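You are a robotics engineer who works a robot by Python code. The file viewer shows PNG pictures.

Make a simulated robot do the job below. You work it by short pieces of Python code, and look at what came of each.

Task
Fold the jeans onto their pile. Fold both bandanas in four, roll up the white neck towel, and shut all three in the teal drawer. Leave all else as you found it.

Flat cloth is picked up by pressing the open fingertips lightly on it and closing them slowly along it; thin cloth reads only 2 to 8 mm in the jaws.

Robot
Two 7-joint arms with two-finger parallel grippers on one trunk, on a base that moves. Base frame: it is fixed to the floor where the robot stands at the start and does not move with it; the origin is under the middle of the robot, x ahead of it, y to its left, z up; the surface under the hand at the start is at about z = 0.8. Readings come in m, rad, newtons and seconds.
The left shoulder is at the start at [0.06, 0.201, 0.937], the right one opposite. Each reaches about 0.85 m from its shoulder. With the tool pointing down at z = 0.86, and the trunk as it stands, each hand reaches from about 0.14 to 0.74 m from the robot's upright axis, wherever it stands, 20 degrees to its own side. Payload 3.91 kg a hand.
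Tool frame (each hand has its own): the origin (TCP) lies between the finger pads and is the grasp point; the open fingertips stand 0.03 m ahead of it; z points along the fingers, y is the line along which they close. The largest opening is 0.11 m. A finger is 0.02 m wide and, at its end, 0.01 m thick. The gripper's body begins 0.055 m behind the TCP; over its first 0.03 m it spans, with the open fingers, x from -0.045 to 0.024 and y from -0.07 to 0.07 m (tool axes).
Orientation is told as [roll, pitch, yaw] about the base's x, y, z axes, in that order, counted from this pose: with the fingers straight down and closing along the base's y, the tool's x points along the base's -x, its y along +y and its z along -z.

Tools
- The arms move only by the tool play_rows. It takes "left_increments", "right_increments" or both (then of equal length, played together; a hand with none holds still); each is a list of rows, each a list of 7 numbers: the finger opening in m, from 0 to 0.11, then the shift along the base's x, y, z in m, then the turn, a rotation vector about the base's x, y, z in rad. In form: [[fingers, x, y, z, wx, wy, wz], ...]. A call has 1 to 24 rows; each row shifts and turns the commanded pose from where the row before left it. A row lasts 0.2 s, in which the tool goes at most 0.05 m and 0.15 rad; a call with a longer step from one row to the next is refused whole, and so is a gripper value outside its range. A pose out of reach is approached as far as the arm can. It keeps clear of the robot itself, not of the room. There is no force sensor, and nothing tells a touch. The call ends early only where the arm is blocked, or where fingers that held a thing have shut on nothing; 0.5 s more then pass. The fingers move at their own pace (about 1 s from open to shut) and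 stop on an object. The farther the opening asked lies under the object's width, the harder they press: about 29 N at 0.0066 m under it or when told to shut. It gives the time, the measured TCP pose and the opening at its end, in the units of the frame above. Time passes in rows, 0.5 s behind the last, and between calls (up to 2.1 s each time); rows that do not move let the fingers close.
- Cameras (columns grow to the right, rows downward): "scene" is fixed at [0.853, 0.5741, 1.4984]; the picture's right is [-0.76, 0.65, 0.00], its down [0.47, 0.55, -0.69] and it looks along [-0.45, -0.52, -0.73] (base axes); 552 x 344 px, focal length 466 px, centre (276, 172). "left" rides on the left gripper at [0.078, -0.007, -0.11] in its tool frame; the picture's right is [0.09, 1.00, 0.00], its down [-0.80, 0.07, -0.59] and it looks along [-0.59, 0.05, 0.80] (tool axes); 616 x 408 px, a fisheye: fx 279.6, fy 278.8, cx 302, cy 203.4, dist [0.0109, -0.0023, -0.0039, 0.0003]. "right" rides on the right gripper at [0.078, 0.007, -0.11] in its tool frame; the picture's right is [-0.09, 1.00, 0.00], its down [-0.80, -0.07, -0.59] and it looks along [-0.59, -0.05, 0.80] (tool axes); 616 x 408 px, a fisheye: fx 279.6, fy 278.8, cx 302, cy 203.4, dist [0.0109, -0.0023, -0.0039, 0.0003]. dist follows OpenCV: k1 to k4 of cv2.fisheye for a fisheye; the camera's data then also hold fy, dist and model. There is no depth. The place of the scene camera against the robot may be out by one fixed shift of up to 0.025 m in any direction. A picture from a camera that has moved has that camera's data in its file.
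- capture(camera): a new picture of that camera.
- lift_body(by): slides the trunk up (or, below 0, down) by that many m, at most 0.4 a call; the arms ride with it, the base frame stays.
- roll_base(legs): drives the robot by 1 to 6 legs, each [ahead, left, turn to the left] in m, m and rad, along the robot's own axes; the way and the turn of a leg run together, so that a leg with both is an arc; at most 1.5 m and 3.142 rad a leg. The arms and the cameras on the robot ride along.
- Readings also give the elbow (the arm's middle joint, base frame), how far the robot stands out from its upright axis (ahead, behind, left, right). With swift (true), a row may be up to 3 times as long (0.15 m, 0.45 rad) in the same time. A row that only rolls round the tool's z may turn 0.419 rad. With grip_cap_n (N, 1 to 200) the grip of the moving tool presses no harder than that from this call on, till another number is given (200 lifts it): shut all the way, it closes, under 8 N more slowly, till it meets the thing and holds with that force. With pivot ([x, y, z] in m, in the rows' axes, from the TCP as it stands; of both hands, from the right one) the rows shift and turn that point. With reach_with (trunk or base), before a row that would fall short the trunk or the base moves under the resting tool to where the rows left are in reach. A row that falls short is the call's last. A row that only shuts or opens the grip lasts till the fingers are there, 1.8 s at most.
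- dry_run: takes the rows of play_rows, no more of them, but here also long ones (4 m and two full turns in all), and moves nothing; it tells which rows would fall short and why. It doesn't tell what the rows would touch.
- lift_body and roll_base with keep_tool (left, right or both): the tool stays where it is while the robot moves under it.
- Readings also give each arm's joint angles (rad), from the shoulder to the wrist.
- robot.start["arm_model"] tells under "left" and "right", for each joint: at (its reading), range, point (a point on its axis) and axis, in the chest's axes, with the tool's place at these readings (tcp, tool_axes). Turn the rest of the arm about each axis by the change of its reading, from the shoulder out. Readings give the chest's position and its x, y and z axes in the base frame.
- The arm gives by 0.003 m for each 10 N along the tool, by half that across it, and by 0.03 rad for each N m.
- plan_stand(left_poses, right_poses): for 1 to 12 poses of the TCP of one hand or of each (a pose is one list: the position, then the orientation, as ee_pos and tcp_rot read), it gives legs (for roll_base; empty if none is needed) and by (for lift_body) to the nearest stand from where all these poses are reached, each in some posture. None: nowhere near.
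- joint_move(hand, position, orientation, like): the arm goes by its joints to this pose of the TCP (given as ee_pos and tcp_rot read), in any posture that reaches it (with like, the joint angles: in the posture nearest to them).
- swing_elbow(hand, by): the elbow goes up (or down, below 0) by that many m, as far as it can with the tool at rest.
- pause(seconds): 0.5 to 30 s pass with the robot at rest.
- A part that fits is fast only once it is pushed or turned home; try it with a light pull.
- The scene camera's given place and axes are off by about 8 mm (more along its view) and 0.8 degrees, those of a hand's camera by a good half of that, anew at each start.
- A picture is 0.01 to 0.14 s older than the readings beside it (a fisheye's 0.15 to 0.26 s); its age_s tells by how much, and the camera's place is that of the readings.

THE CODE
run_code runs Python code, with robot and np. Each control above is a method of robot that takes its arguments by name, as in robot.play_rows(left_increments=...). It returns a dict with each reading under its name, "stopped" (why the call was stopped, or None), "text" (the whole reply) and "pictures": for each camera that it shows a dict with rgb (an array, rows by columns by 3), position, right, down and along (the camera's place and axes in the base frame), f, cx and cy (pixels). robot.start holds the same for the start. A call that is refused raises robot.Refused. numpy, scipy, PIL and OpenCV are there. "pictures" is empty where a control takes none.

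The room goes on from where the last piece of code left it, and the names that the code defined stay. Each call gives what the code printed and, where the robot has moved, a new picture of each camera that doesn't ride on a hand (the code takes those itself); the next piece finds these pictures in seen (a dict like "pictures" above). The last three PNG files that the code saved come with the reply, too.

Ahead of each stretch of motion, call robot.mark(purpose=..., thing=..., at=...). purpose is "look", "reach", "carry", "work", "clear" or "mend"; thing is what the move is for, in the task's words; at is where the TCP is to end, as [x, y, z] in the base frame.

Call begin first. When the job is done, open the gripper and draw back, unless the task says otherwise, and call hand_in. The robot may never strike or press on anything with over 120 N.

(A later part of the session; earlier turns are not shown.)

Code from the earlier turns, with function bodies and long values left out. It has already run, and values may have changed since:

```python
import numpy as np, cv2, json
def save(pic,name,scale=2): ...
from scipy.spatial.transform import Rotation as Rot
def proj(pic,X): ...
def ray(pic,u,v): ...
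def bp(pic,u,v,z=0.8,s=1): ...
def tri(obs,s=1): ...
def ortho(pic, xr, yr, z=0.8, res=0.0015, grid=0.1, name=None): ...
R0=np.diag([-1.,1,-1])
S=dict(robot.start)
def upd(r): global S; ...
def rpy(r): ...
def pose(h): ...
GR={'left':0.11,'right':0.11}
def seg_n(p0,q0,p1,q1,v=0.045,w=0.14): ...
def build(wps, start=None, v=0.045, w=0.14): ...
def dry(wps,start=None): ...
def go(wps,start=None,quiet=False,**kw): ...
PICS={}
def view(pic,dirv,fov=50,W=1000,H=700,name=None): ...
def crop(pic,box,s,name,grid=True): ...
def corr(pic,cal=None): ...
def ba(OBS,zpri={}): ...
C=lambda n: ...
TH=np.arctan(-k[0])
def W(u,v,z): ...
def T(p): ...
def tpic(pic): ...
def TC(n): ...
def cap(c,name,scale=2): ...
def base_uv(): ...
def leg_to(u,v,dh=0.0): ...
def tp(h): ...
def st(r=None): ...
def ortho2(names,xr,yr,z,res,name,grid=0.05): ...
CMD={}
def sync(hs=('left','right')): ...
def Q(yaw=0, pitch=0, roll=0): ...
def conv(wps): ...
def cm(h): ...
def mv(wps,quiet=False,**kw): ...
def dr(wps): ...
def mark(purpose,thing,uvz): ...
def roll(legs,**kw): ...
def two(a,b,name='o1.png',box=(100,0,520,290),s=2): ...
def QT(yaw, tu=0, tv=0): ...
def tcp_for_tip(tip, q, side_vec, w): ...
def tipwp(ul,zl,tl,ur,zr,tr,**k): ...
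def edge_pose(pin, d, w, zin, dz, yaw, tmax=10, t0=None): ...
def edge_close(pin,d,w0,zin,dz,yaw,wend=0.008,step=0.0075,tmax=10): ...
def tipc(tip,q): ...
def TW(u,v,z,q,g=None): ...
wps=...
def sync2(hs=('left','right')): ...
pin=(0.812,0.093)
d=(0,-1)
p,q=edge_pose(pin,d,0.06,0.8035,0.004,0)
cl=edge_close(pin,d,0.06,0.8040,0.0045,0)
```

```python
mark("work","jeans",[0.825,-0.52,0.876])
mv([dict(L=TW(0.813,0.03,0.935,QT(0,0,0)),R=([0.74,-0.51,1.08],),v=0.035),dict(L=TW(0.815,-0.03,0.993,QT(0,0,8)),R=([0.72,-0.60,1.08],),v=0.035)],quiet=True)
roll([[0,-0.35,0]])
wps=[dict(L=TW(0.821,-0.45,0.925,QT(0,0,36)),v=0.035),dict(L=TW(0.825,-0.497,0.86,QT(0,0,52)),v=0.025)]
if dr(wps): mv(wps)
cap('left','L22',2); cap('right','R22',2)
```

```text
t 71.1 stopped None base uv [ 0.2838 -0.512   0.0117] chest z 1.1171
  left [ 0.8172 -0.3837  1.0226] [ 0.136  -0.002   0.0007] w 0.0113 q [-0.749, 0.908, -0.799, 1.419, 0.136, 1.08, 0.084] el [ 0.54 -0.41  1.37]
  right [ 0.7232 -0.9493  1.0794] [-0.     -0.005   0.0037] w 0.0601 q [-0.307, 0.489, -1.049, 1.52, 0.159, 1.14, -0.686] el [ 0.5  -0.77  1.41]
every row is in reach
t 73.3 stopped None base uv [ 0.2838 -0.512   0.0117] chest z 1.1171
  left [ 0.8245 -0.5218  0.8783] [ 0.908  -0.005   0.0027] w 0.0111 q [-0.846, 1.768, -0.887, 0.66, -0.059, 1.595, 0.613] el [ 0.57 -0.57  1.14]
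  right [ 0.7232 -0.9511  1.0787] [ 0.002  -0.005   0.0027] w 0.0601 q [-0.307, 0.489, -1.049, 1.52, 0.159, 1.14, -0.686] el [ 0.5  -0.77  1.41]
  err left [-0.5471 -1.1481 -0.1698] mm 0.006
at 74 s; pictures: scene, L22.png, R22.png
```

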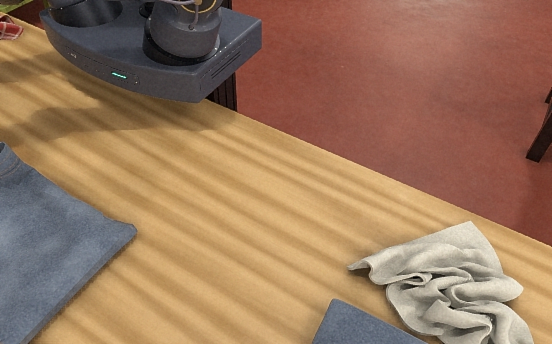

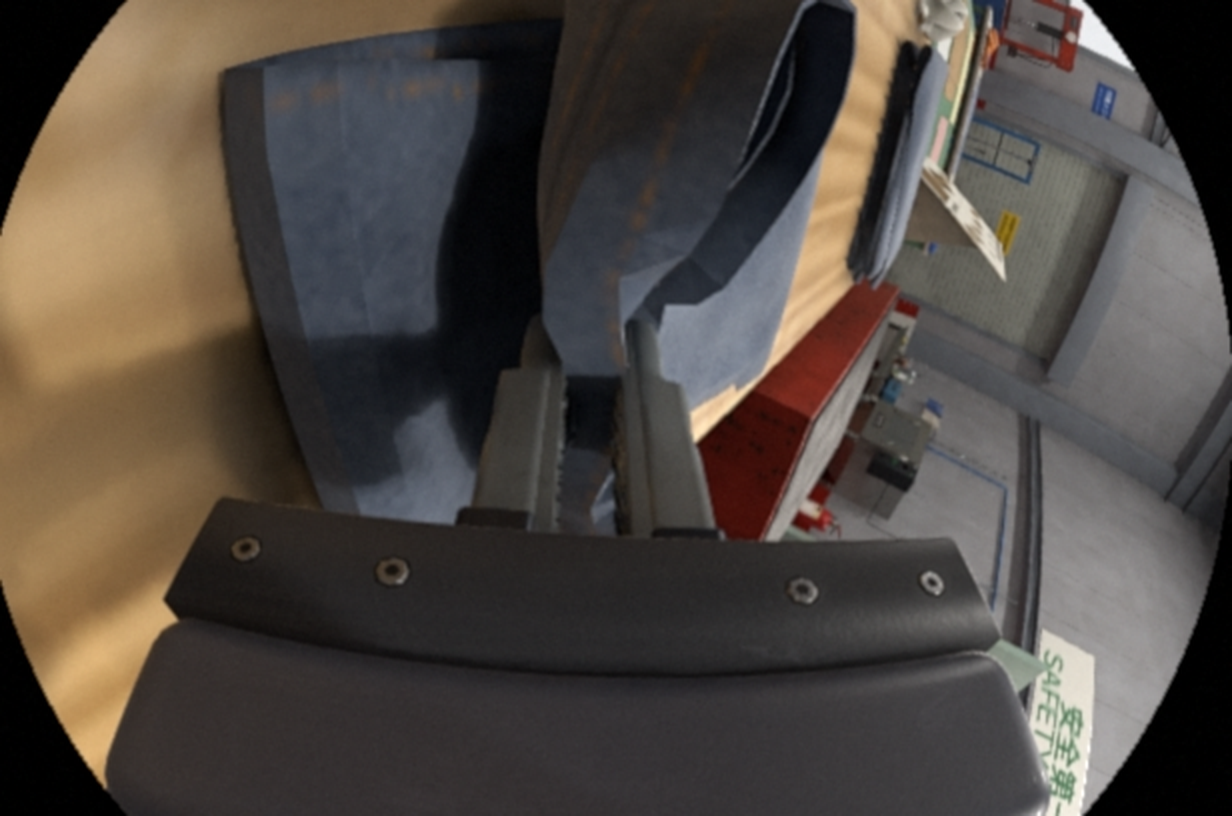

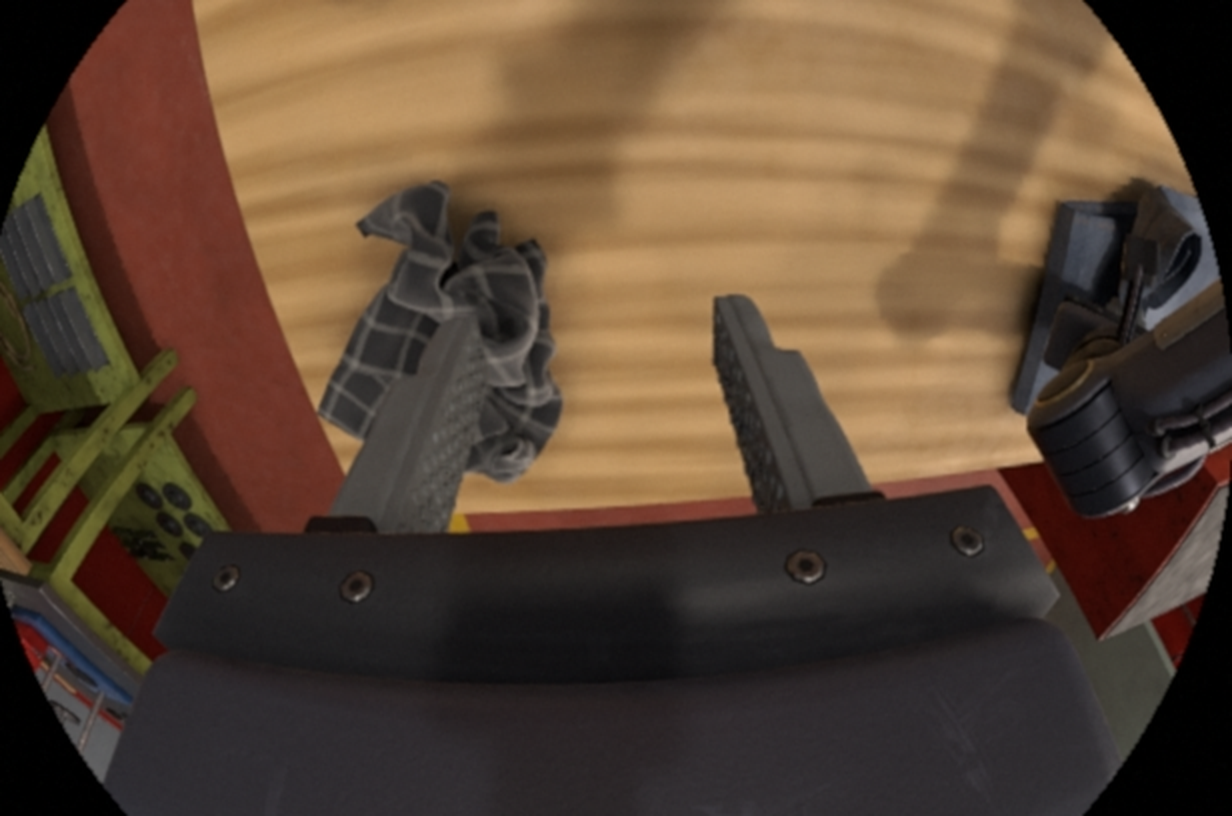

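```python
p,q=cm('left')
mark("clear","jeans",[0.76,-0.36,1.08])
wps=[dict(L=(p+[0,0.002,0.006],None,0.04),n=3,ramp=True),dict(L=(p+[0,-0.055,0.014],QT(0,0,36)),n=4),dict(L=(p+[-0.01,-0.06,0.085],QT(0,0,25))),dict(L=([0.76,-0.36,1.08],QT(0,0,0),0.11),ramp=True)]
if dr(wps): mv(wps)
cap('left','L23',2); cap('scene','S23',0)
ortho2(['L23'],[(0.6,1.1)],[(-0.7,-0.05)],0.83,0.0007,'o1.png')
```

```text
every row is in reach
t 77.5 stopped None base uv [ 0.2837 -0.5121  0.0117] chest z 1.1169
  left [ 0.7592 -0.3608  1.0802] [-0.01   -0.003   0.0027] w 0.1098 q [-0.826, 0.62, -0.84, 1.621, 0.12, 1.105, 0.021] el [ 0.48 -0.35  1.42]
  right [ 0.7231 -0.9504  1.0789] [ 0.002  -0.005   0.0027] w 0.0601 q [-0.302, 0.49, -1.047, 1.517, 0.161, 1.141, -0.688] el [ 0.5  -0.77  1.41]
  err left [-0.7982 -0.8344  0.2   ] mm 0.011
at 77 s; pictures: scene, L23.png, o1.png
```

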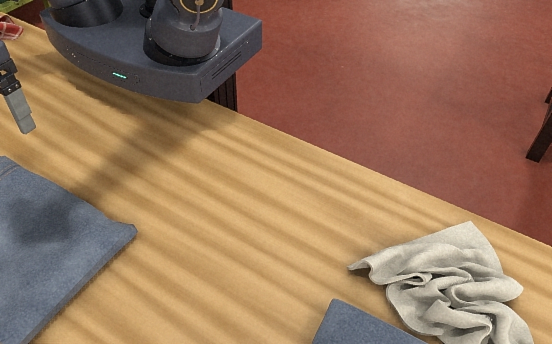

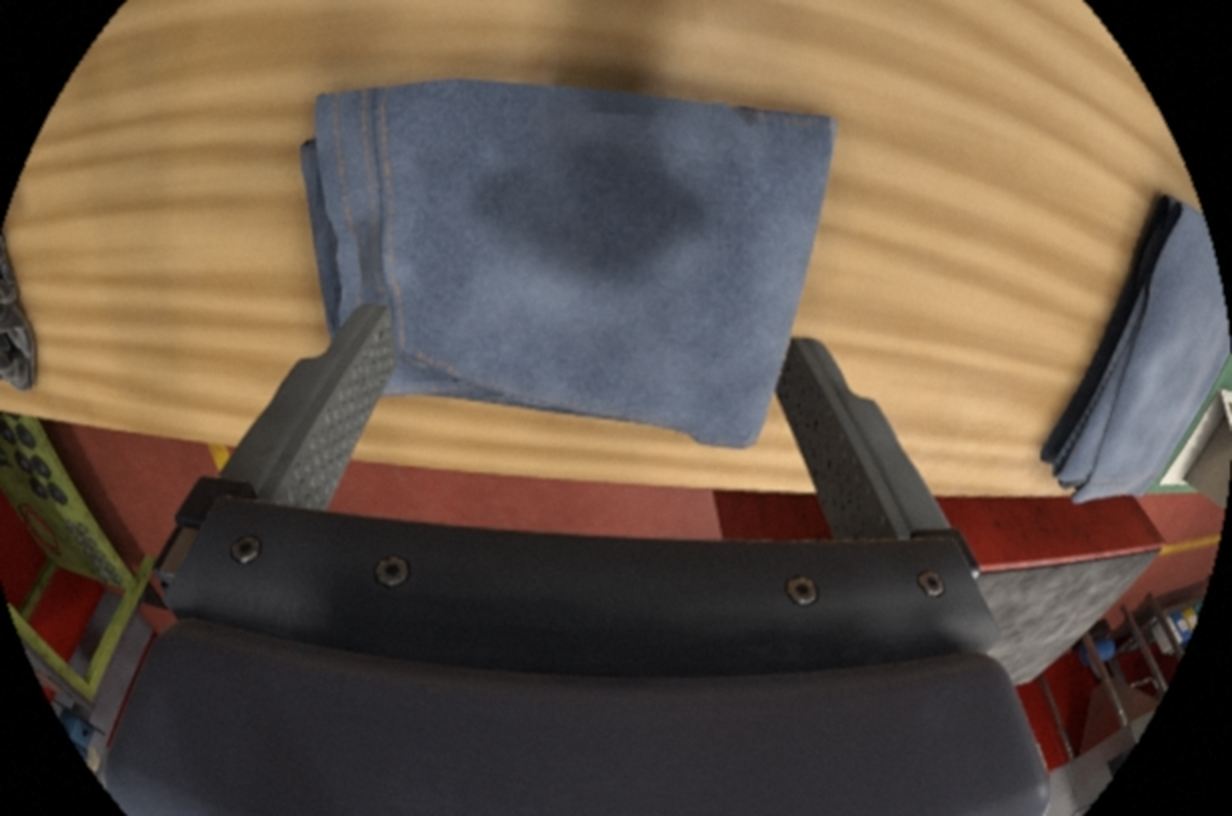

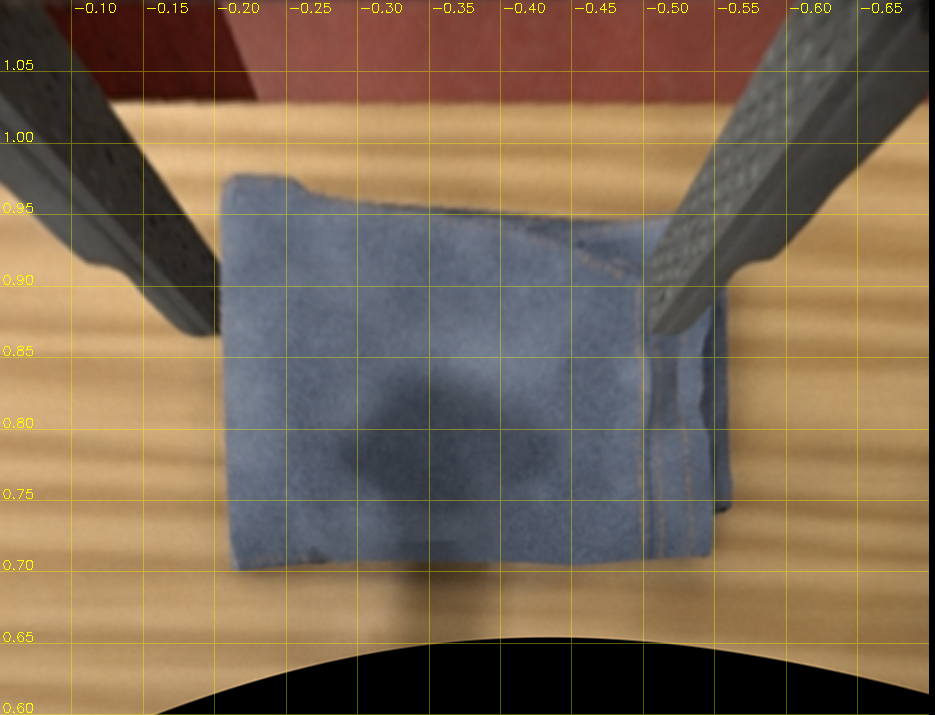

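```python
print('col FR',tri([(C('R2'),422.5,148.5),(C('L2'),177,185)]))
print('col FL',tri([(C('R2'),418,186),(C('L2'),171,146.5)]))
for nm,px in (('R2',(450,146)),('L2',(141,145)),('R2',(323,150)),('R2',(385,104)),('R2',(333,117)),('R2',(330,207)),('R2',(370,222))):
    print(nm,px,bp(C(nm),*px,0.22).round(3),bp(C(nm),*px,0.27).round(3))
# arm model
AM=robot.start['arm_model']
def fk(h,q,full=False):
    m=AM[h]; Rr=np.eye(3); t=np.zeros(3); pts=[]; ax=[]
    for i in range(7):
        a=np.array(m['axis'][i]); a/=np.linalg.norm(a); p=np.array(m['point'][i])
        pts.append(Rr@p+t); ax.append(Rr@a)
        Ri=Rot.from_rotvec(a*(q[i]-m['at'][i])).as_matrix()
        t=t+Rr@(p-Ri@p); Rr=Rr@Ri
    tcp=Rr@np.array(m['tcp'])+t; A=Rr@np.array(m['tool_axes']).T
    return (tcp,A,np.array(pts),np.array(ax)) if full else (tcp,A)
def ik(h,p,q,base,q0,cz=None,it=150):
    # p,q in the table frame; base=(u,v,heading); minimal-motion IK from q0
    cz=cz or S['chest position'][2]; Rb=Rot.from_euler('z',base[2])
    pt=Rb.inv().apply(np.array(p)-[base[0],base[1],cz])-[0.0035,0,0]; At=(Rb.inv()*q).as_matrix()@R0
    lim=np.array(AM[h]['range']); x=np.array(q0,float)
    for _ in range(it):
        tcp,A,pts,ax=fk(h,x,True); e=np.r_[pt-tcp,0.3*Rot.from_matrix(At@A.T).as_rotvec()]
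        if np.linalg.norm(e)<5e-4: break
        J=np.vstack([np.cross(ax,tcp-pts).T,0.3*ax.T]); dx=J.T@np.linalg.solve(J@J.T+1e-4*np.eye(6),e)
        x=np.clip(x+dx*min(1,0.1/np.abs(dx).max()),lim[:,0]+.03,lim[:,1]-.03)
    return x,np.linalg.norm(e),Rb.apply(pts)+[base[0],base[1],cz]
print(ik('left',*cm('left'),base_uv(),S['left_joint angles']))
# pile pose from the closer pictures
print(T(tri([(C('L18'),328,4.5),(C('L15'),488,46),(C('SC'),333,299)])[0]),T(tri([(C('L18'),508,58),(C('L15'),584.5,99),(C('L1'),269.5,85)])[0]))
print(T(tri([(C('L18'),313,231),(C('L15'),428,235),(C('L1'),151.5,146)])[0]),T(tri([(C('L18'),439,251),(C('L15'),515,250),(C('L1'),226,181)])[0]))
```

```text
col FR (array([-0.1122, -0.078 ,  0.254 ]), [0.003517994374212692, 0.0035179943742128235])
col FL (array([-0.1167,  0.0823,  0.2492]), [0.006843103282587107, 0.006843103282587077])
R2 (450, 146) [-0.247 -0.068  0.22 ] [-0.217 -0.093  0.27 ]
L2 (141, 145) [-0.252  0.073  0.22 ] [-0.22   0.098  0.27 ]
R2 (323, 150) [ 0.233 -0.072  0.22 ] [ 0.236 -0.096  0.27 ]
R2 (385, 104) [ 0.022 -0.23   0.22 ] [ 0.036 -0.245  0.27 ]
R2 (333, 117) [ 0.195 -0.191  0.22 ] [ 0.199 -0.208  0.27 ]
R2 (330, 207) [0.216 0.178 0.22 ] [0.219 0.14  0.27 ]
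R2 (370, 222) [0.049 0.273 0.22 ] [0.062 0.229 0.27 ]
(array([-0.8217,  0.6355, -0.835 ,  1.608 ,  0.1209,  1.1109,  0.02  ]), np.float64(6.710161771305407e-05), array([[ 0.3409, -0.366 ,  0.9662],
       [ 0.3401, -0.311 ,  1.1174],
       [ 0.3812, -0.324 ,  1.2092],
       [ 0.4769, -0.3545,  1.4235],
       [ 0.5663, -0.3562,  1.3791],
       [ 0.7565, -0.3601,  1.2849],
       [ 0.7564, -0.3601,  1.2149]]))
[0.6534 0.1634 0.844 ] [0.6556 0.4253 0.8382]
[0.9915 0.1856 0.8375] [1.0222 0.4418 0.8463]
at 77 s; pictures: none, as the robot has not moved
```

```python
def low_tip(pt,q,w,off=0.01):
    # TCP such that the lower finger's tip corner (off outside its pad face) is at pt
    M=q.as_matrix()@R0; y=M[:,1]*(-np.sign(M[2,1])); return np.array(pt,float)-0.03*M[:,2]-(w/2+off)*y
sync2()
qL,qR=QT(0,0,-63),QT(0,0,63); uc=0.838
pL=low_tip([uc,-0.185,0.7985],qL,0.11); pR=low_tip([uc,-0.583,0.7985],qR,0.11)
wps=[dict(L=(pL+[0,0.01,0.08],qL,0.11),R=(pR+[0,-0.01,0.08],qR,0.11),ramp=True),dict(L=(pL+[0,0,0.012],),R=(pR+[0,0,0.012],),v=0.035),dict(L=(pL,),R=(pR,),n=2)]
print(pL,pR)
if dr(wps):
    mark("reach","jeans",pL); mv(wps)
cap('left','L24',0); cap('right','R24',0); two('L24','R24',box=(0,0,616,300),s=1.5,name='o2.png')
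```

```text
[ 0.838  -0.1878  0.87  ] [ 0.838  -0.5802  0.87  ]
every row is in reach
t 80.5 stopped None base uv [ 0.2838 -0.512   0.0117] chest z 1.1174
  left [ 0.8379 -0.1864  0.8712] [-1.094  -0.002  -0.0043] w 0.1086 q [0.475, 1.276, -0.335, 0.789, 0.878, 1.665, -0.848] el [ 0.63 -0.14  1.16]
  right [ 0.8374 -0.5786  0.8717] [ 1.101   0.     -0.0033] w 0.1092 q [0.028, 1.211, -0.291, 1.321, 1.161, 1.183, -0.939] el [ 0.66 -0.76  1.23]
  err right [-0.6334  1.6015  1.6649] mm 0.004
  err left [-0.0594  1.3525  1.1649] mm 0.007
at 80 s; pictures: scene, o2.png
```

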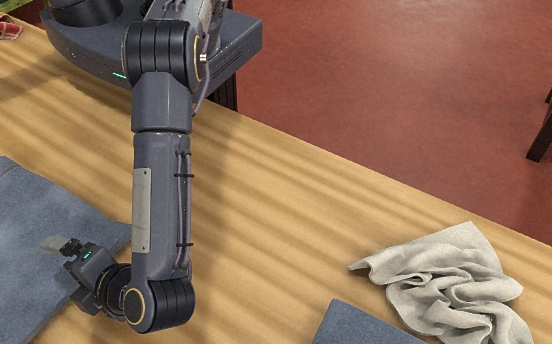

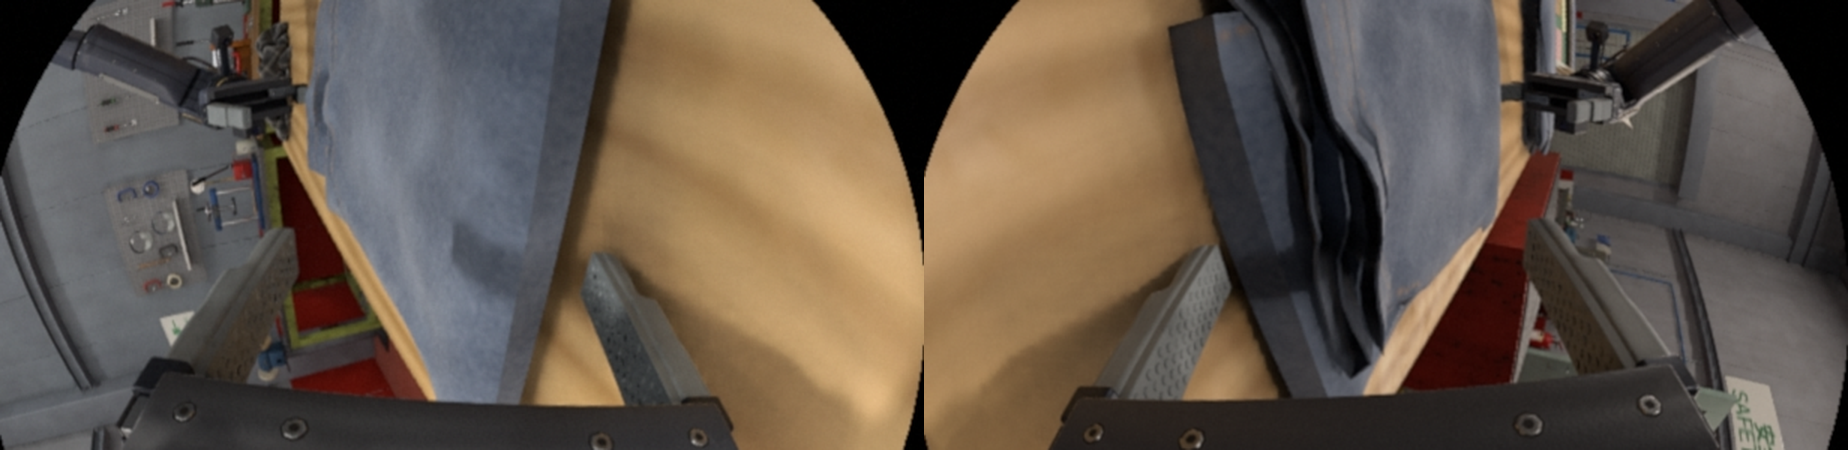

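```python
mark("reach","jeans",pL+[0,-0.075,0.002])
mv([dict(L=(pL+[0,-0.045,0.002],),R=(pR+[0,0.045,0.002],),n=6)])
cap('left','L25',0); cap('right','R25',0); two('L25','R25',box=(0,0,616,300),s=1.5,name='o2.png')
```

```text
t 82.0 stopped None base uv [ 0.2838 -0.512   0.0117] chest z 1.117
  left [ 0.8381 -0.2282  0.8716] [-1.079  -0.002  -0.0043] w 0.1096 q [0.396, 1.22, -0.318, 0.953, 0.88, 1.546, -0.874] el [ 0.64 -0.15  1.18]
  right [ 0.8379 -0.5348  0.872 ] [ 1.086   0.002  -0.0043] w 0.1098 q [-0.038, 1.223, -0.253, 1.339, 1.192, 1.098, -0.913] el [ 0.66 -0.74  1.23]
  err right [-0.1428  0.3966 -0.0351] mm 0.014
  err left [ 0.1292  4.5445 -0.4351] mm 0.021
at 82 s; pictures: scene, o2.png
```

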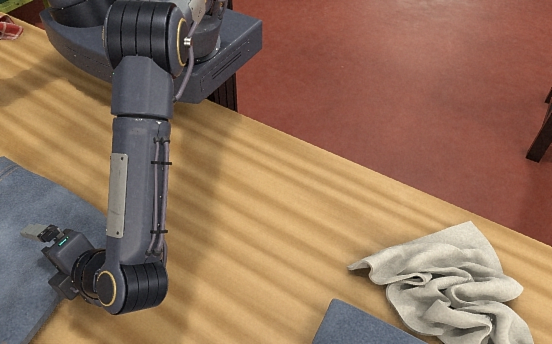

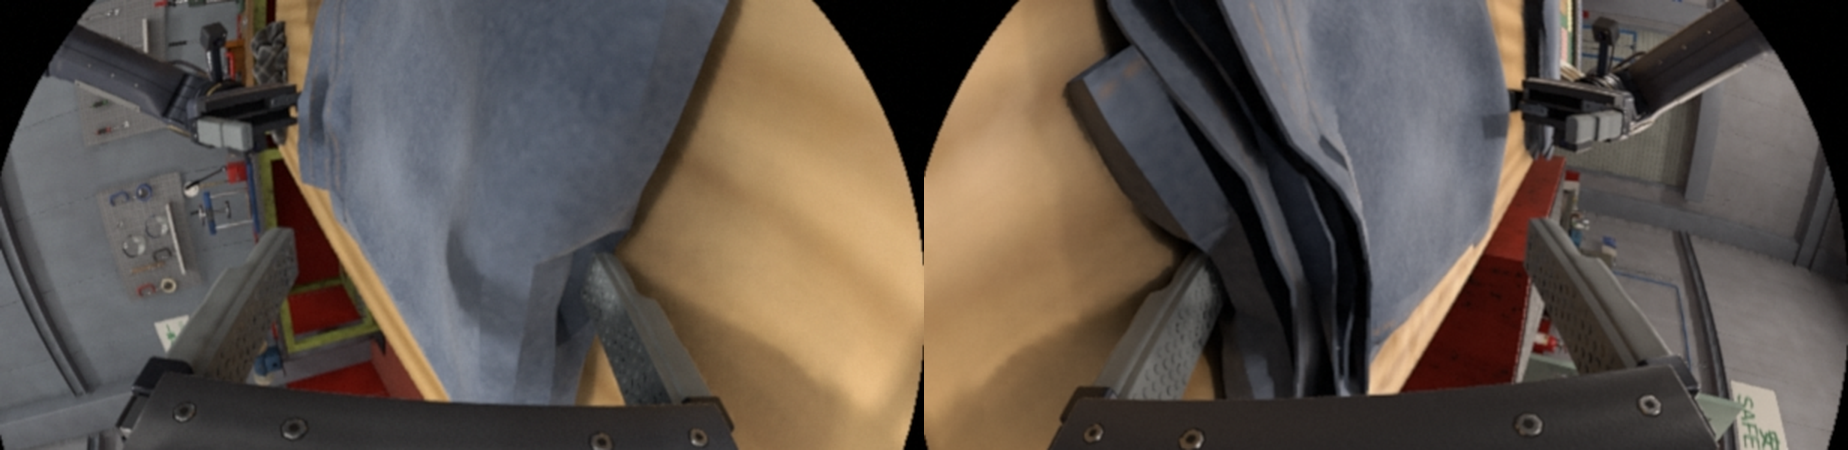

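```python
save(PICS['L25'],'o1.png',2); save(PICS['R25'],'o2.png',2)
cap('scene','S25',0); crop(PICS['S25'],(0,130,200,344),4,'o3.png')
```

```text
at 83 s; pictures: o1.png, o2.png, o3.png
```

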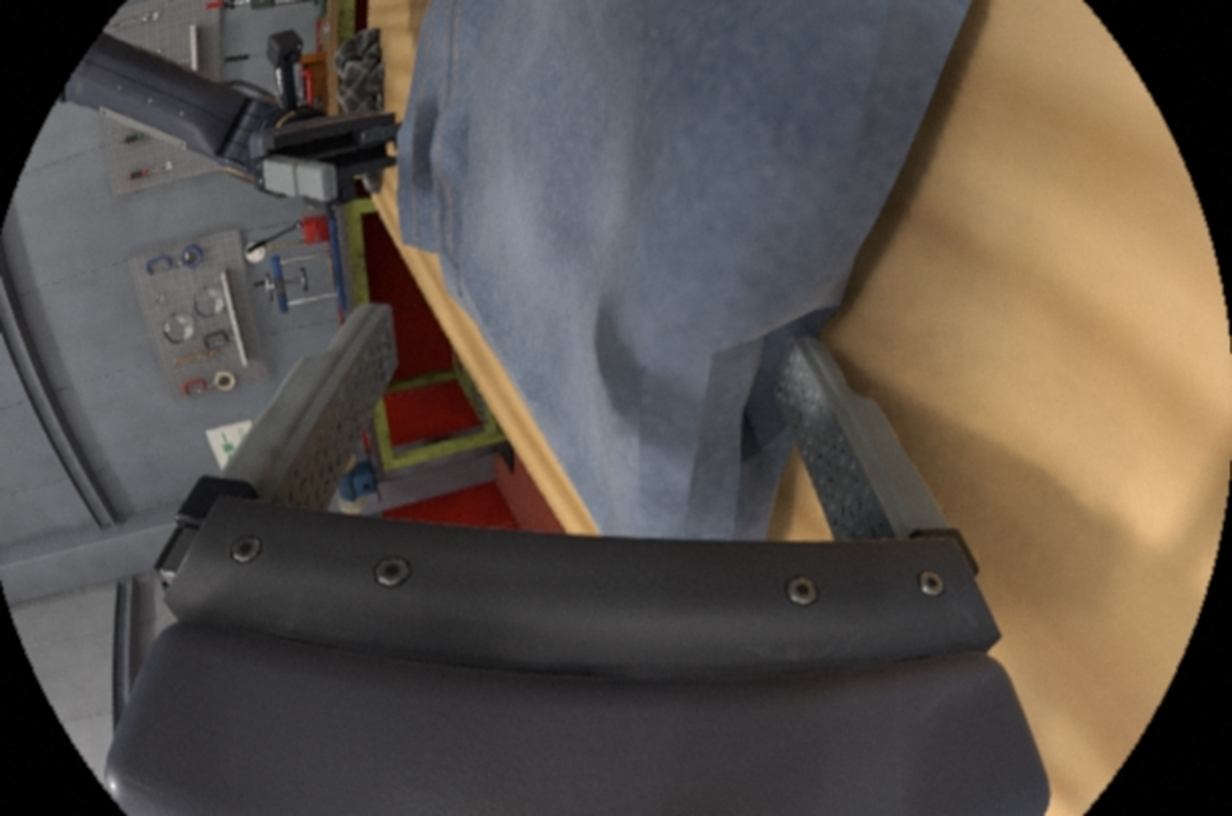

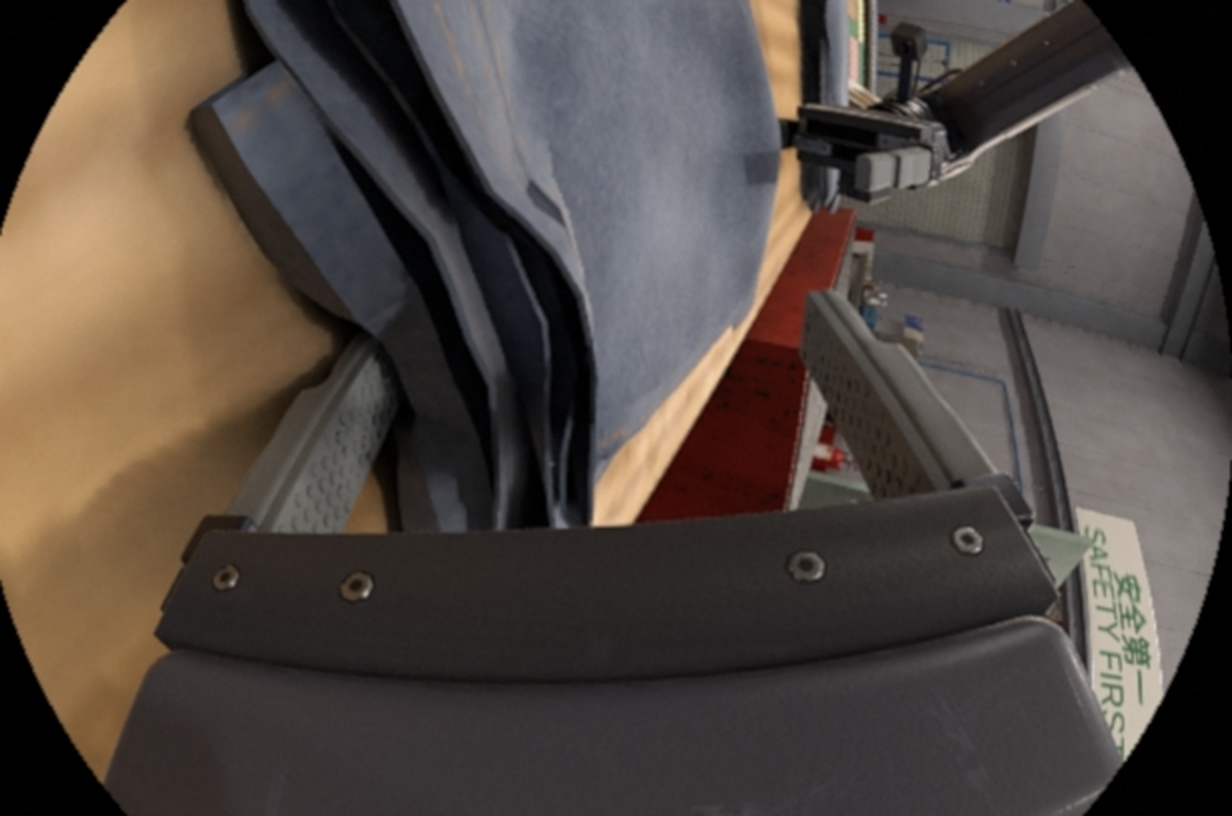

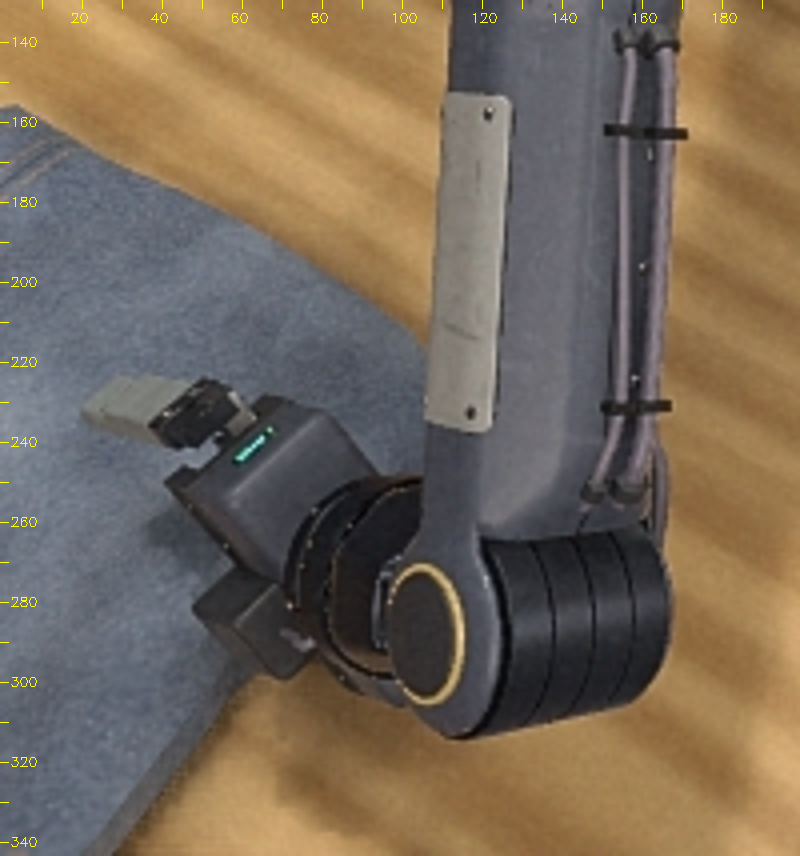

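```python
wps=[]
for t,vl,vr in((52,-0.226,-0.540),(40,-0.222,-0.544),(28,-0.218,-0.548),(22,-0.216,-0.550),(17,-0.215,-0.551)):
    w=min(0.11,0.053/np.cos(np.radians(t))); a,b=QT(0,0,-t),QT(0,0,t)
    wps.append(dict(L=(low_tip([uc,vl,0.8008],a,w,0.008),a,w),R=(low_tip([uc,vr,0.8008],b,w,0.008),b,w),ramp=True))
if dr(wps):
    mark("reach","jeans",wps[-1]['L'][0]); mv(wps)
cap('left','L26',0); cap('right','R26',0); two('L26','R26',box=(0,0,616,300),s=1.5,name='o2.png')
```

```text
every row is in reach
t 84.9 stopped None base uv [ 0.2838 -0.512   0.0117] chest z 1.1176
  left [ 0.8379 -0.2396  0.8394] [-0.29   -0.002  -0.0033] w 0.0536 q [-0.072, 1.112, -0.642, 1.314, 0.663, 0.909, -0.698] el [ 0.65 -0.28  1.27]
  right [ 0.8385 -0.524   0.8407] [0.298  0.002  0.0027] w 0.0546 q [-0.567, 1.299, -0.665, 1.325, 0.862, 0.817, -0.321] el [ 0.62 -0.58  1.26]
  err right [0.4766 1.5755 0.77  ] mm 0.004
  err left [-0.1465  0.8255 -0.53  ] mm 0.008
at 85 s; pictures: scene, o2.png
```

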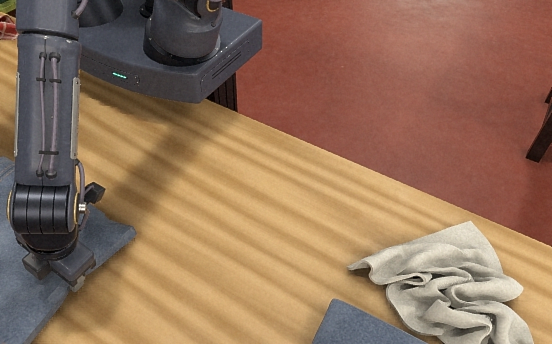

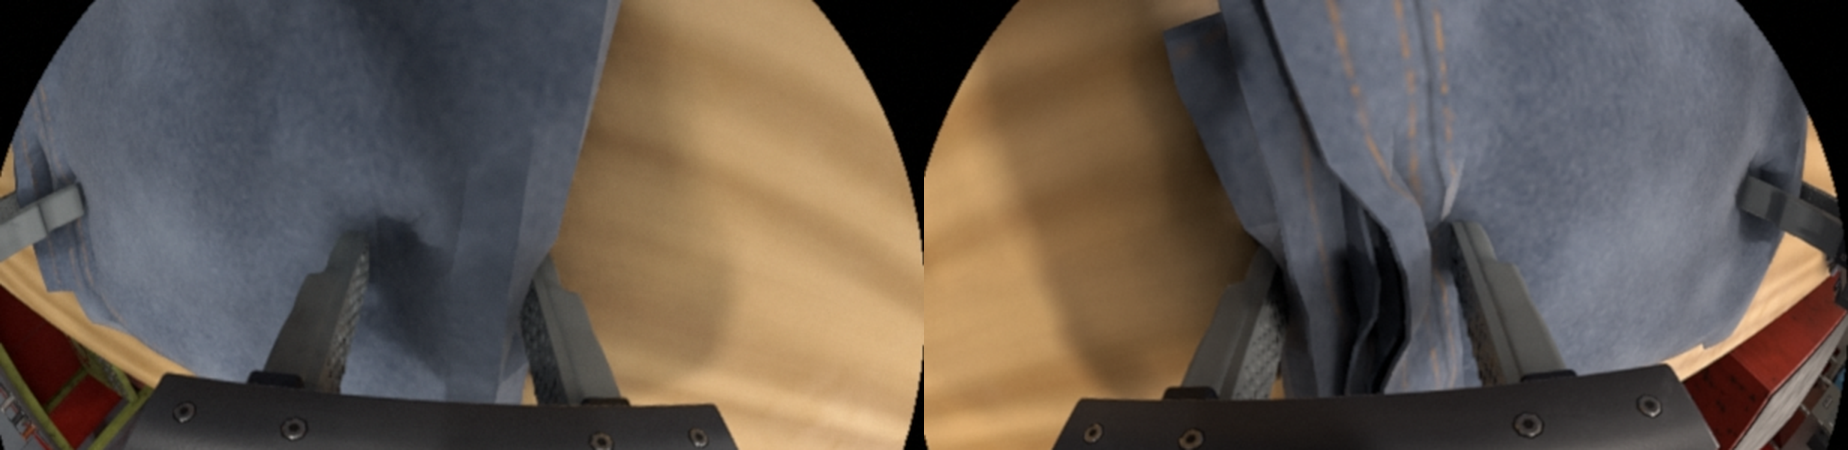

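```python
def inner_pad(h,d):
    p,q=cm(h); M=q.as_matrix()@R0; y=M[:,1]*np.sign(M[:2,1]@np.array(d)); return p+0.03*M[:,2]+GR[h]/2*y
iL=inner_pad('left',(0,-1)); iR=inner_pad('right',(0,1)); print(iL,iR)
cL=edge_close(iL[:2],(0,-1),0.055,iL[2]-0.001,0.0155,0,wend=0.018,tmax=28)
cR=edge_close(iR[:2],(0,1),0.055,iR[2]-0.001,0.0155,0,wend=0.018,tmax=28)
mark("carry","jeans",cL[-1][0]+[0,0,0.06])
mv([dict(L=a,R=b) for a,b in zip(cL,cR)]+[dict(L=cL[-1],R=cR[-1],n=2)])
mv([dict(L=(cL[-1][0]+[0,0.004,0.07],),R=(cR[-1][0]+[0,-0.004,0.07],),n=5)])
cap('left','L27',0); cap('right','R27',0); two('L27','R27',box=(0,0,616,300),s=1.5,name='o2.png')
```

```text
[ 0.838  -0.2757  0.8193] [ 0.838  -0.4903  0.8193]
t 87.6 stopped None base uv [ 0.2837 -0.5121  0.0117] chest z 1.1181
  left [ 0.8381 -0.2514  0.8423] [-0.478  -0.002   0.0007] w 0.0189 q [0.042, 1.107, -0.536, 1.265, 0.721, 1.014, -0.77] el [ 0.65 -0.24  1.26]
  right [ 0.838  -0.513   0.8426] [ 0.484  -0.003  -0.0013] w 0.0281 q [-0.457, 1.26, -0.55, 1.346, 0.981, 0.81, -0.49] el [ 0.63 -0.61  1.26]
  err right [ 0.0228 -0.6249  1.9941] mm 0.006
  err left [0.1432 2.2365 1.6941] mm 0.011
t 89.3 stopped None base uv [ 0.2838 -0.512   0.0117] chest z 1.1163
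  left [ 0.837  -0.2516  0.9075] [-0.483   0.004  -0.0013] w 0.0176 q [-0.035, 0.972, -0.586, 1.312, 0.681, 1.108, -0.707] el [ 0.62 -0.25  1.3 ]
  right [ 0.8379 -0.5131  0.909 ] [0.485  0.002  0.0037] w 0.0233 q [-0.529, 1.122, -0.597, 1.386, 0.901, 0.902, -0.393] el [ 0.61 -0.62  1.31]
  err right [-0.1041  3.3128 -1.6059] mm 0.006
  err left [-0.9971 -2.0079 -3.1059] mm 0.007
at 90 s; pictures: scene, o2.png
```

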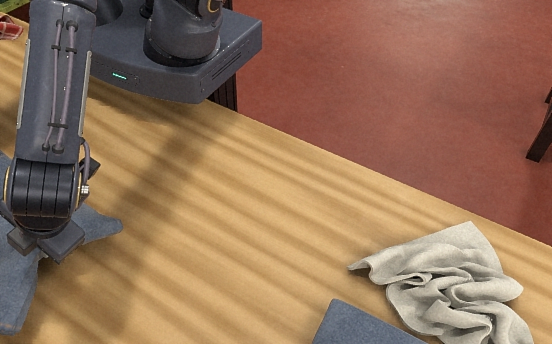

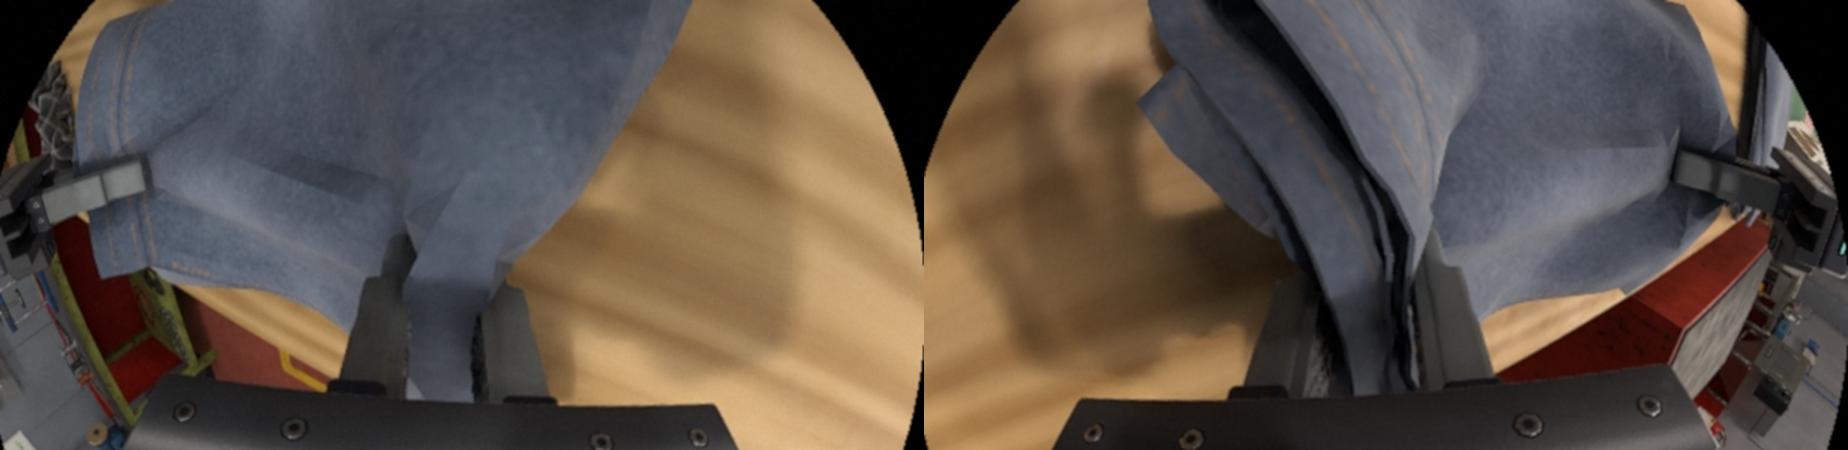

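```python
pl_,ql_=cm('left'); pr_,qr_=cm('right')
mark("carry","jeans",pl_+[0,-0.02,0.09])
mv([dict(L=(pl_+[0,-0.022,0.02],),R=(pr_+[0,0.022,0.02],),n=3),dict(L=(pl_+[0,-0.022,0.09],),R=(pr_+[0,0.022,0.09],),n=3)])
cap('left','L28',0); cap('right','R28',0); two('L28','R28',box=(0,0,616,300),s=1.5,name='o2.png')
cap('scene','S28',0); crop(PICS['S28'],(0,100,200,344),4,'o3.png')
```

```text
t 91.9 stopped None base uv [ 0.2837 -0.5121  0.0117] chest z 1.1171
  left [ 0.8383 -0.2705  0.9983] [-0.478   0.002   0.0007] w 0.0174 q [-0.173, 0.824, -0.651, 1.319, 0.621, 1.23, -0.572] el [ 0.59 -0.27  1.35]
  right [ 0.8378 -0.4943  0.9996] [0.482  0.002  0.0027] w 0.0231 q [-0.66, 1.002, -0.686, 1.349, 0.826, 1.047, -0.22] el [ 0.57 -0.61  1.35]
  err right [-0.2464  0.0667 -1.0059] mm 0.007
  err left [ 0.2507  1.0717 -2.3059] mm 0.011
at 93 s; pictures: scene, o2.png, o3.png
```

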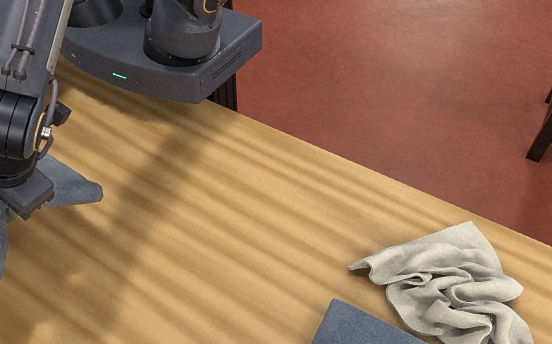

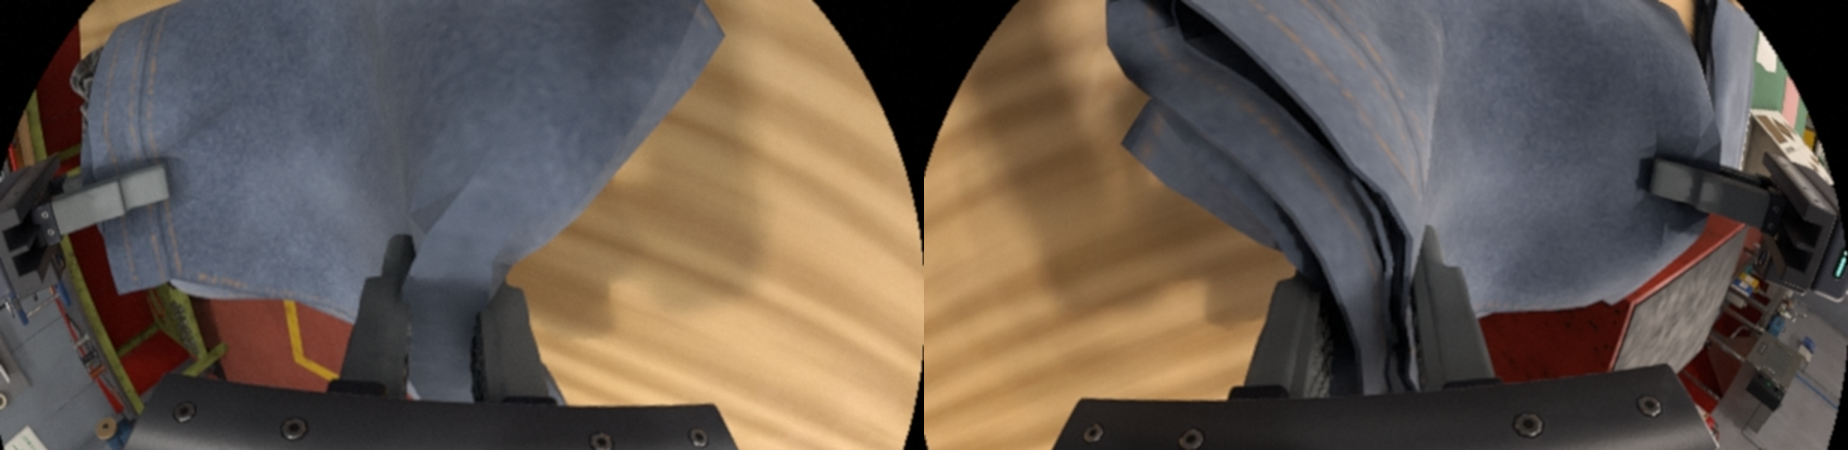

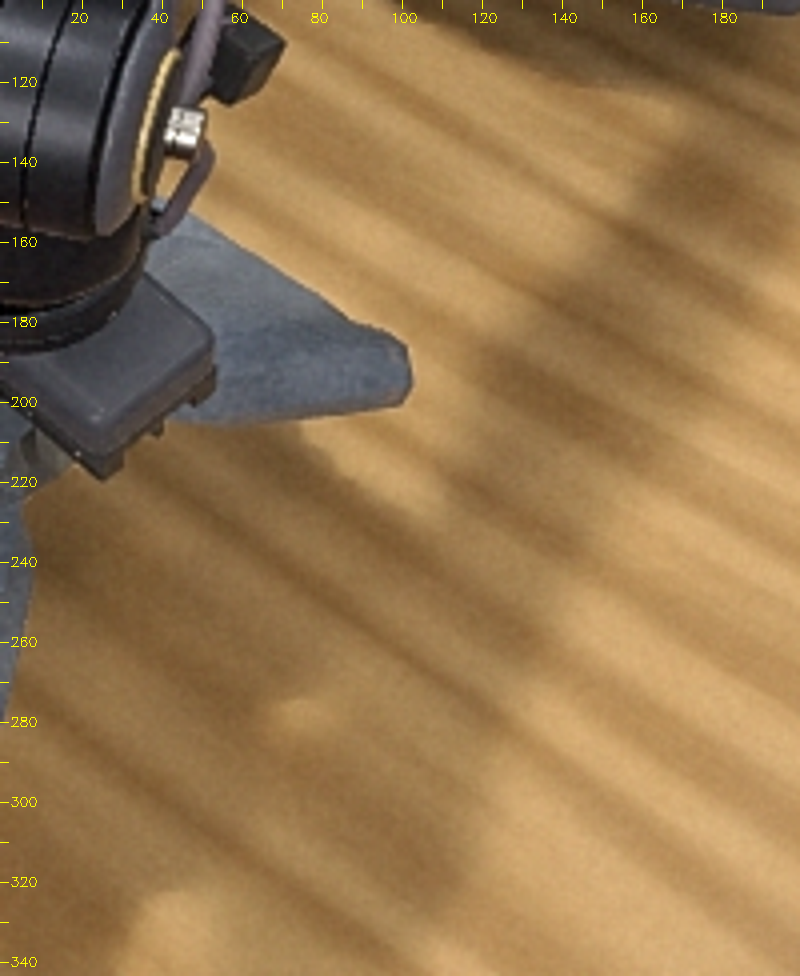

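```python
def sling(c,a,half,tl,tr,zl=0,zr=0):
    d=np.array([-np.sin(np.radians(a)),np.cos(np.radians(a)),0])   # from the right tip to the left tip
    qa=QT(a,-tl*d[0],-tl*d[1]); qb=QT(a,tr*d[0],tr*d[1])
    return dict(L=(tipc(np.array(c)+half*d+[0,0,zl],qa),qa),R=(tipc(np.array(c)-half*d+[0,0,zr],qb),qb))
b0=base_uv(); b1=np.array([0.31,0.07,np.radians(42)])
cP=np.array([0.828,0.303,0.985])
rel=Rot.from_euler('z',-b1[2]).apply(cP-[b1[0],b1[1],0]); c1=Rot.from_euler('z',b0[2]).apply(rel)+[b0[0],b0[1],0]; a1=90-42+np.degrees(b0[2])
c0=np.array([0.838,-0.3825,0.974])
wps=[sling(c0+(c1-c0)*s,a1*s,0.098,28-3*s,28-16*s) for s in np.linspace(0,1,13)[1:]]
print(rel,c1,a1)
dr(wps)
qs={h:S[h+'_joint angles'] for h in('left','right')}
for w in wps:
    for h,k in(('left','L'),('right','R')): qs[h],e,pts=ik(h,*w[k][:2],b0,qs[h])
print(qs)
for w in (sling(cP,90,0.098,25,12),sling([0.828,0.303,0.875],90,0.118,25,12)):
    for h,k in(('left','L'),('right','R')):
        x,e,pts=ik(h,*w[k][:2],b1,qs[h]); print(h,x,e,'elbow',pts[3],'wrist',pts[5])
```

```text
[ 0.5409 -0.1735  0.985 ] [ 0.8266 -0.6792  0.985 ] 48.667946172072874
every row is in reach
{'left': array([-1.2453,  0.9776, -0.8599,  1.7458,  0.8874,  0.569 ,  0.7777]), 'right': array([-0.199 ,  1.0833, -0.7273,  0.7909,  0.3899,  1.5233, -1.0856])}
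left [-1.2453  0.9776 -0.8599  1.7458  0.8874  0.569   0.7777] 0.000370968979265986 elbow [0.4097 0.1805 1.3861] wrist [0.6278 0.3004 1.198 ]
right [-0.199   1.0833 -0.7273  0.7909  0.3899  1.5233 -1.0856] 7.274294464778537e-07 elbow [0.7058 0.1553 1.2866] wrist [0.9724 0.3006 1.2148]
left [-0.944   1.0507 -0.4735  1.8491  1.1268  0.1783  0.417 ] 7.300523593168251e-05 elbow [0.4581 0.2499 1.3569] wrist [0.6082 0.3006 1.0881]
right [-0.0816  1.2738 -0.691   0.7199  0.429   1.3814 -1.1211] 6.396056624841872e-05 elbow [0.7345 0.1674 1.2196] wrist [0.9923 0.3005 1.1048]
at 93 s; pictures: scene
```

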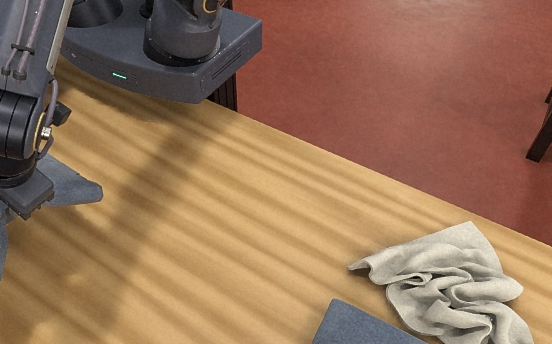

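```python
c1[2]=1.0
wps=[dict(sling(c0+(c1-c0)*s,a1*s,0.098,28-3*s,28-16*s),v=0.04) for s in np.linspace(0,1,13)[1:]]
def legs_via(pts):
    keep=S['robot x, y, heading']; out=[]
    for u,v,h in pts:
        out.append(leg_to(u,v,h)); t=W(u,v,0); S['robot x, y, heading']=[t[0],t[1],TH+h]
    S['robot x, y, heading']=keep; return out
if dr(wps):
    mark("carry","jeans",[0.71,0.303,1.03]); r=mv(wps)
    if not r['stopped']:
        lg=legs_via([(0.285,-0.22,np.radians(21)),(0.31,0.07,np.radians(42))]); print(lg)
        roll(lg)
cap('left','L29',0); cap('right','R29',0); two('L29','R29',box=(0,0,616,300),s=1.5,name='o2.png')
```

```text
every row is in reach
t 96.3 stopped None base uv [ 0.2837 -0.5121  0.0117] chest z 1.117
  left [ 0.7432 -0.6072  1.0248] [-0.429  -0.002   0.8467] w 0.0168 q [-1.272, 0.956, -0.894, 1.74, 0.848, 0.607, 0.815] el [ 0.43 -0.49  1.39]
  right [ 0.9044 -0.7504  1.0286] [ 0.211  -0.002   0.8507] w 0.016 q [-0.204, 1.054, -0.709, 0.784, 0.367, 1.55, -1.075] el [ 0.63 -0.71  1.29]
  err right [-0.4419 -2.3671 -0.7444] mm 0.003
  err left [-0.2995 -1.0562 -2.3892] mm 0.008
[[0.056444800262693516, 0.2881506020669992, 0.354861282990045], [0.173811840361498, 0.2355192541900705, 0.36651914291880905]]
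t 100.3 stopped None base uv [0.3234 0.0625 0.7207] chest z 1.117
  left [0.729  0.2916 1.0249] [-0.429   0.      1.5557] w 0.0162 q [-1.271, 0.956, -0.892, 1.738, 0.846, 0.607, 0.813] el [0.41 0.17 1.39]
  right [0.9444 0.2885 1.0281] [0.211  0.     1.5577] w 0.016 q [-0.206, 1.054, -0.709, 0.785, 0.367, 1.546, -1.072] el [0.72 0.14 1.29]
at 101 s; pictures: scene, o2.png
```

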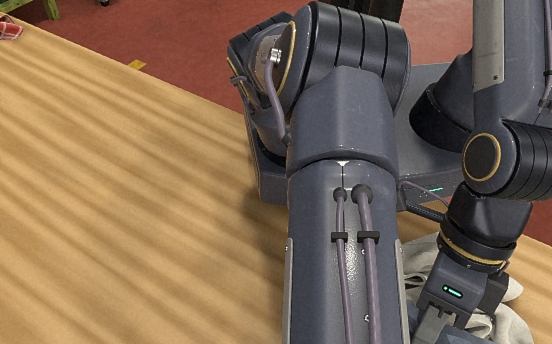

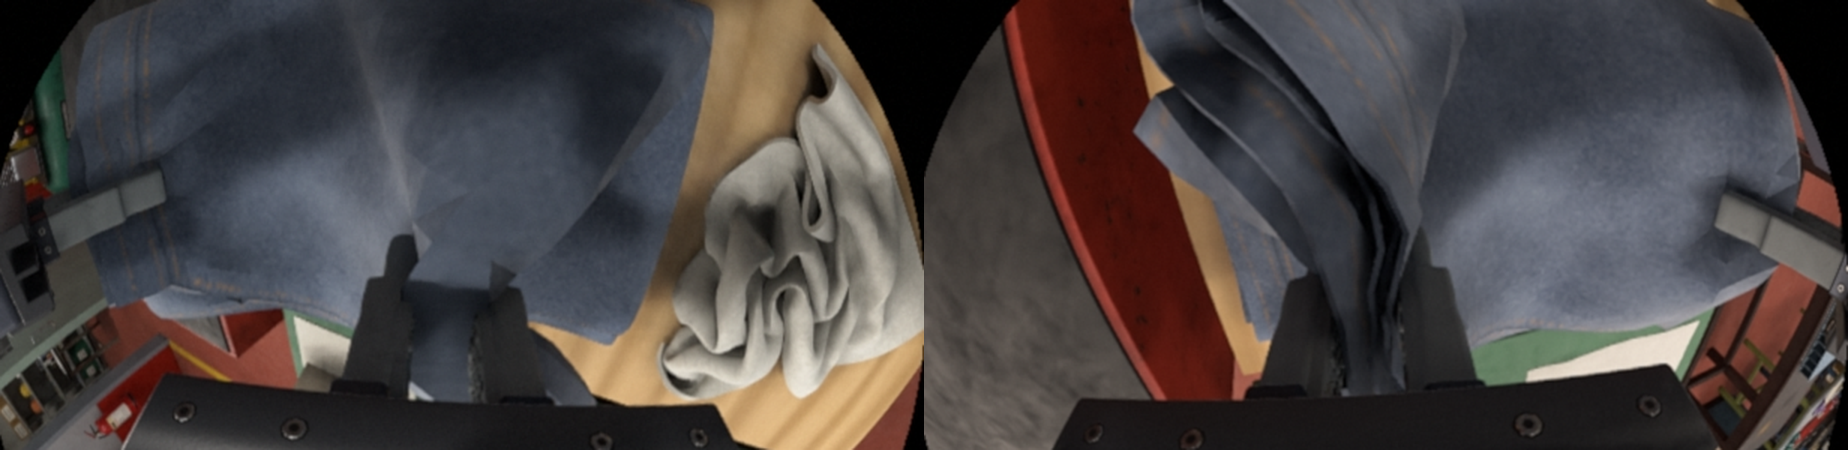

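```python
save(PICS['R29'],'o1.png',2); save(PICS['L29'],'o2.png',2)
print([T(bp(C('L29'),*p,0.84)).round(3) for p in((476,8),(407,229))])
```

```text
[array([0.65 , 0.165, 0.84 ]), array([0.655, 0.423, 0.84 ])]
at 101 s; pictures: o1.png, o2.png
```

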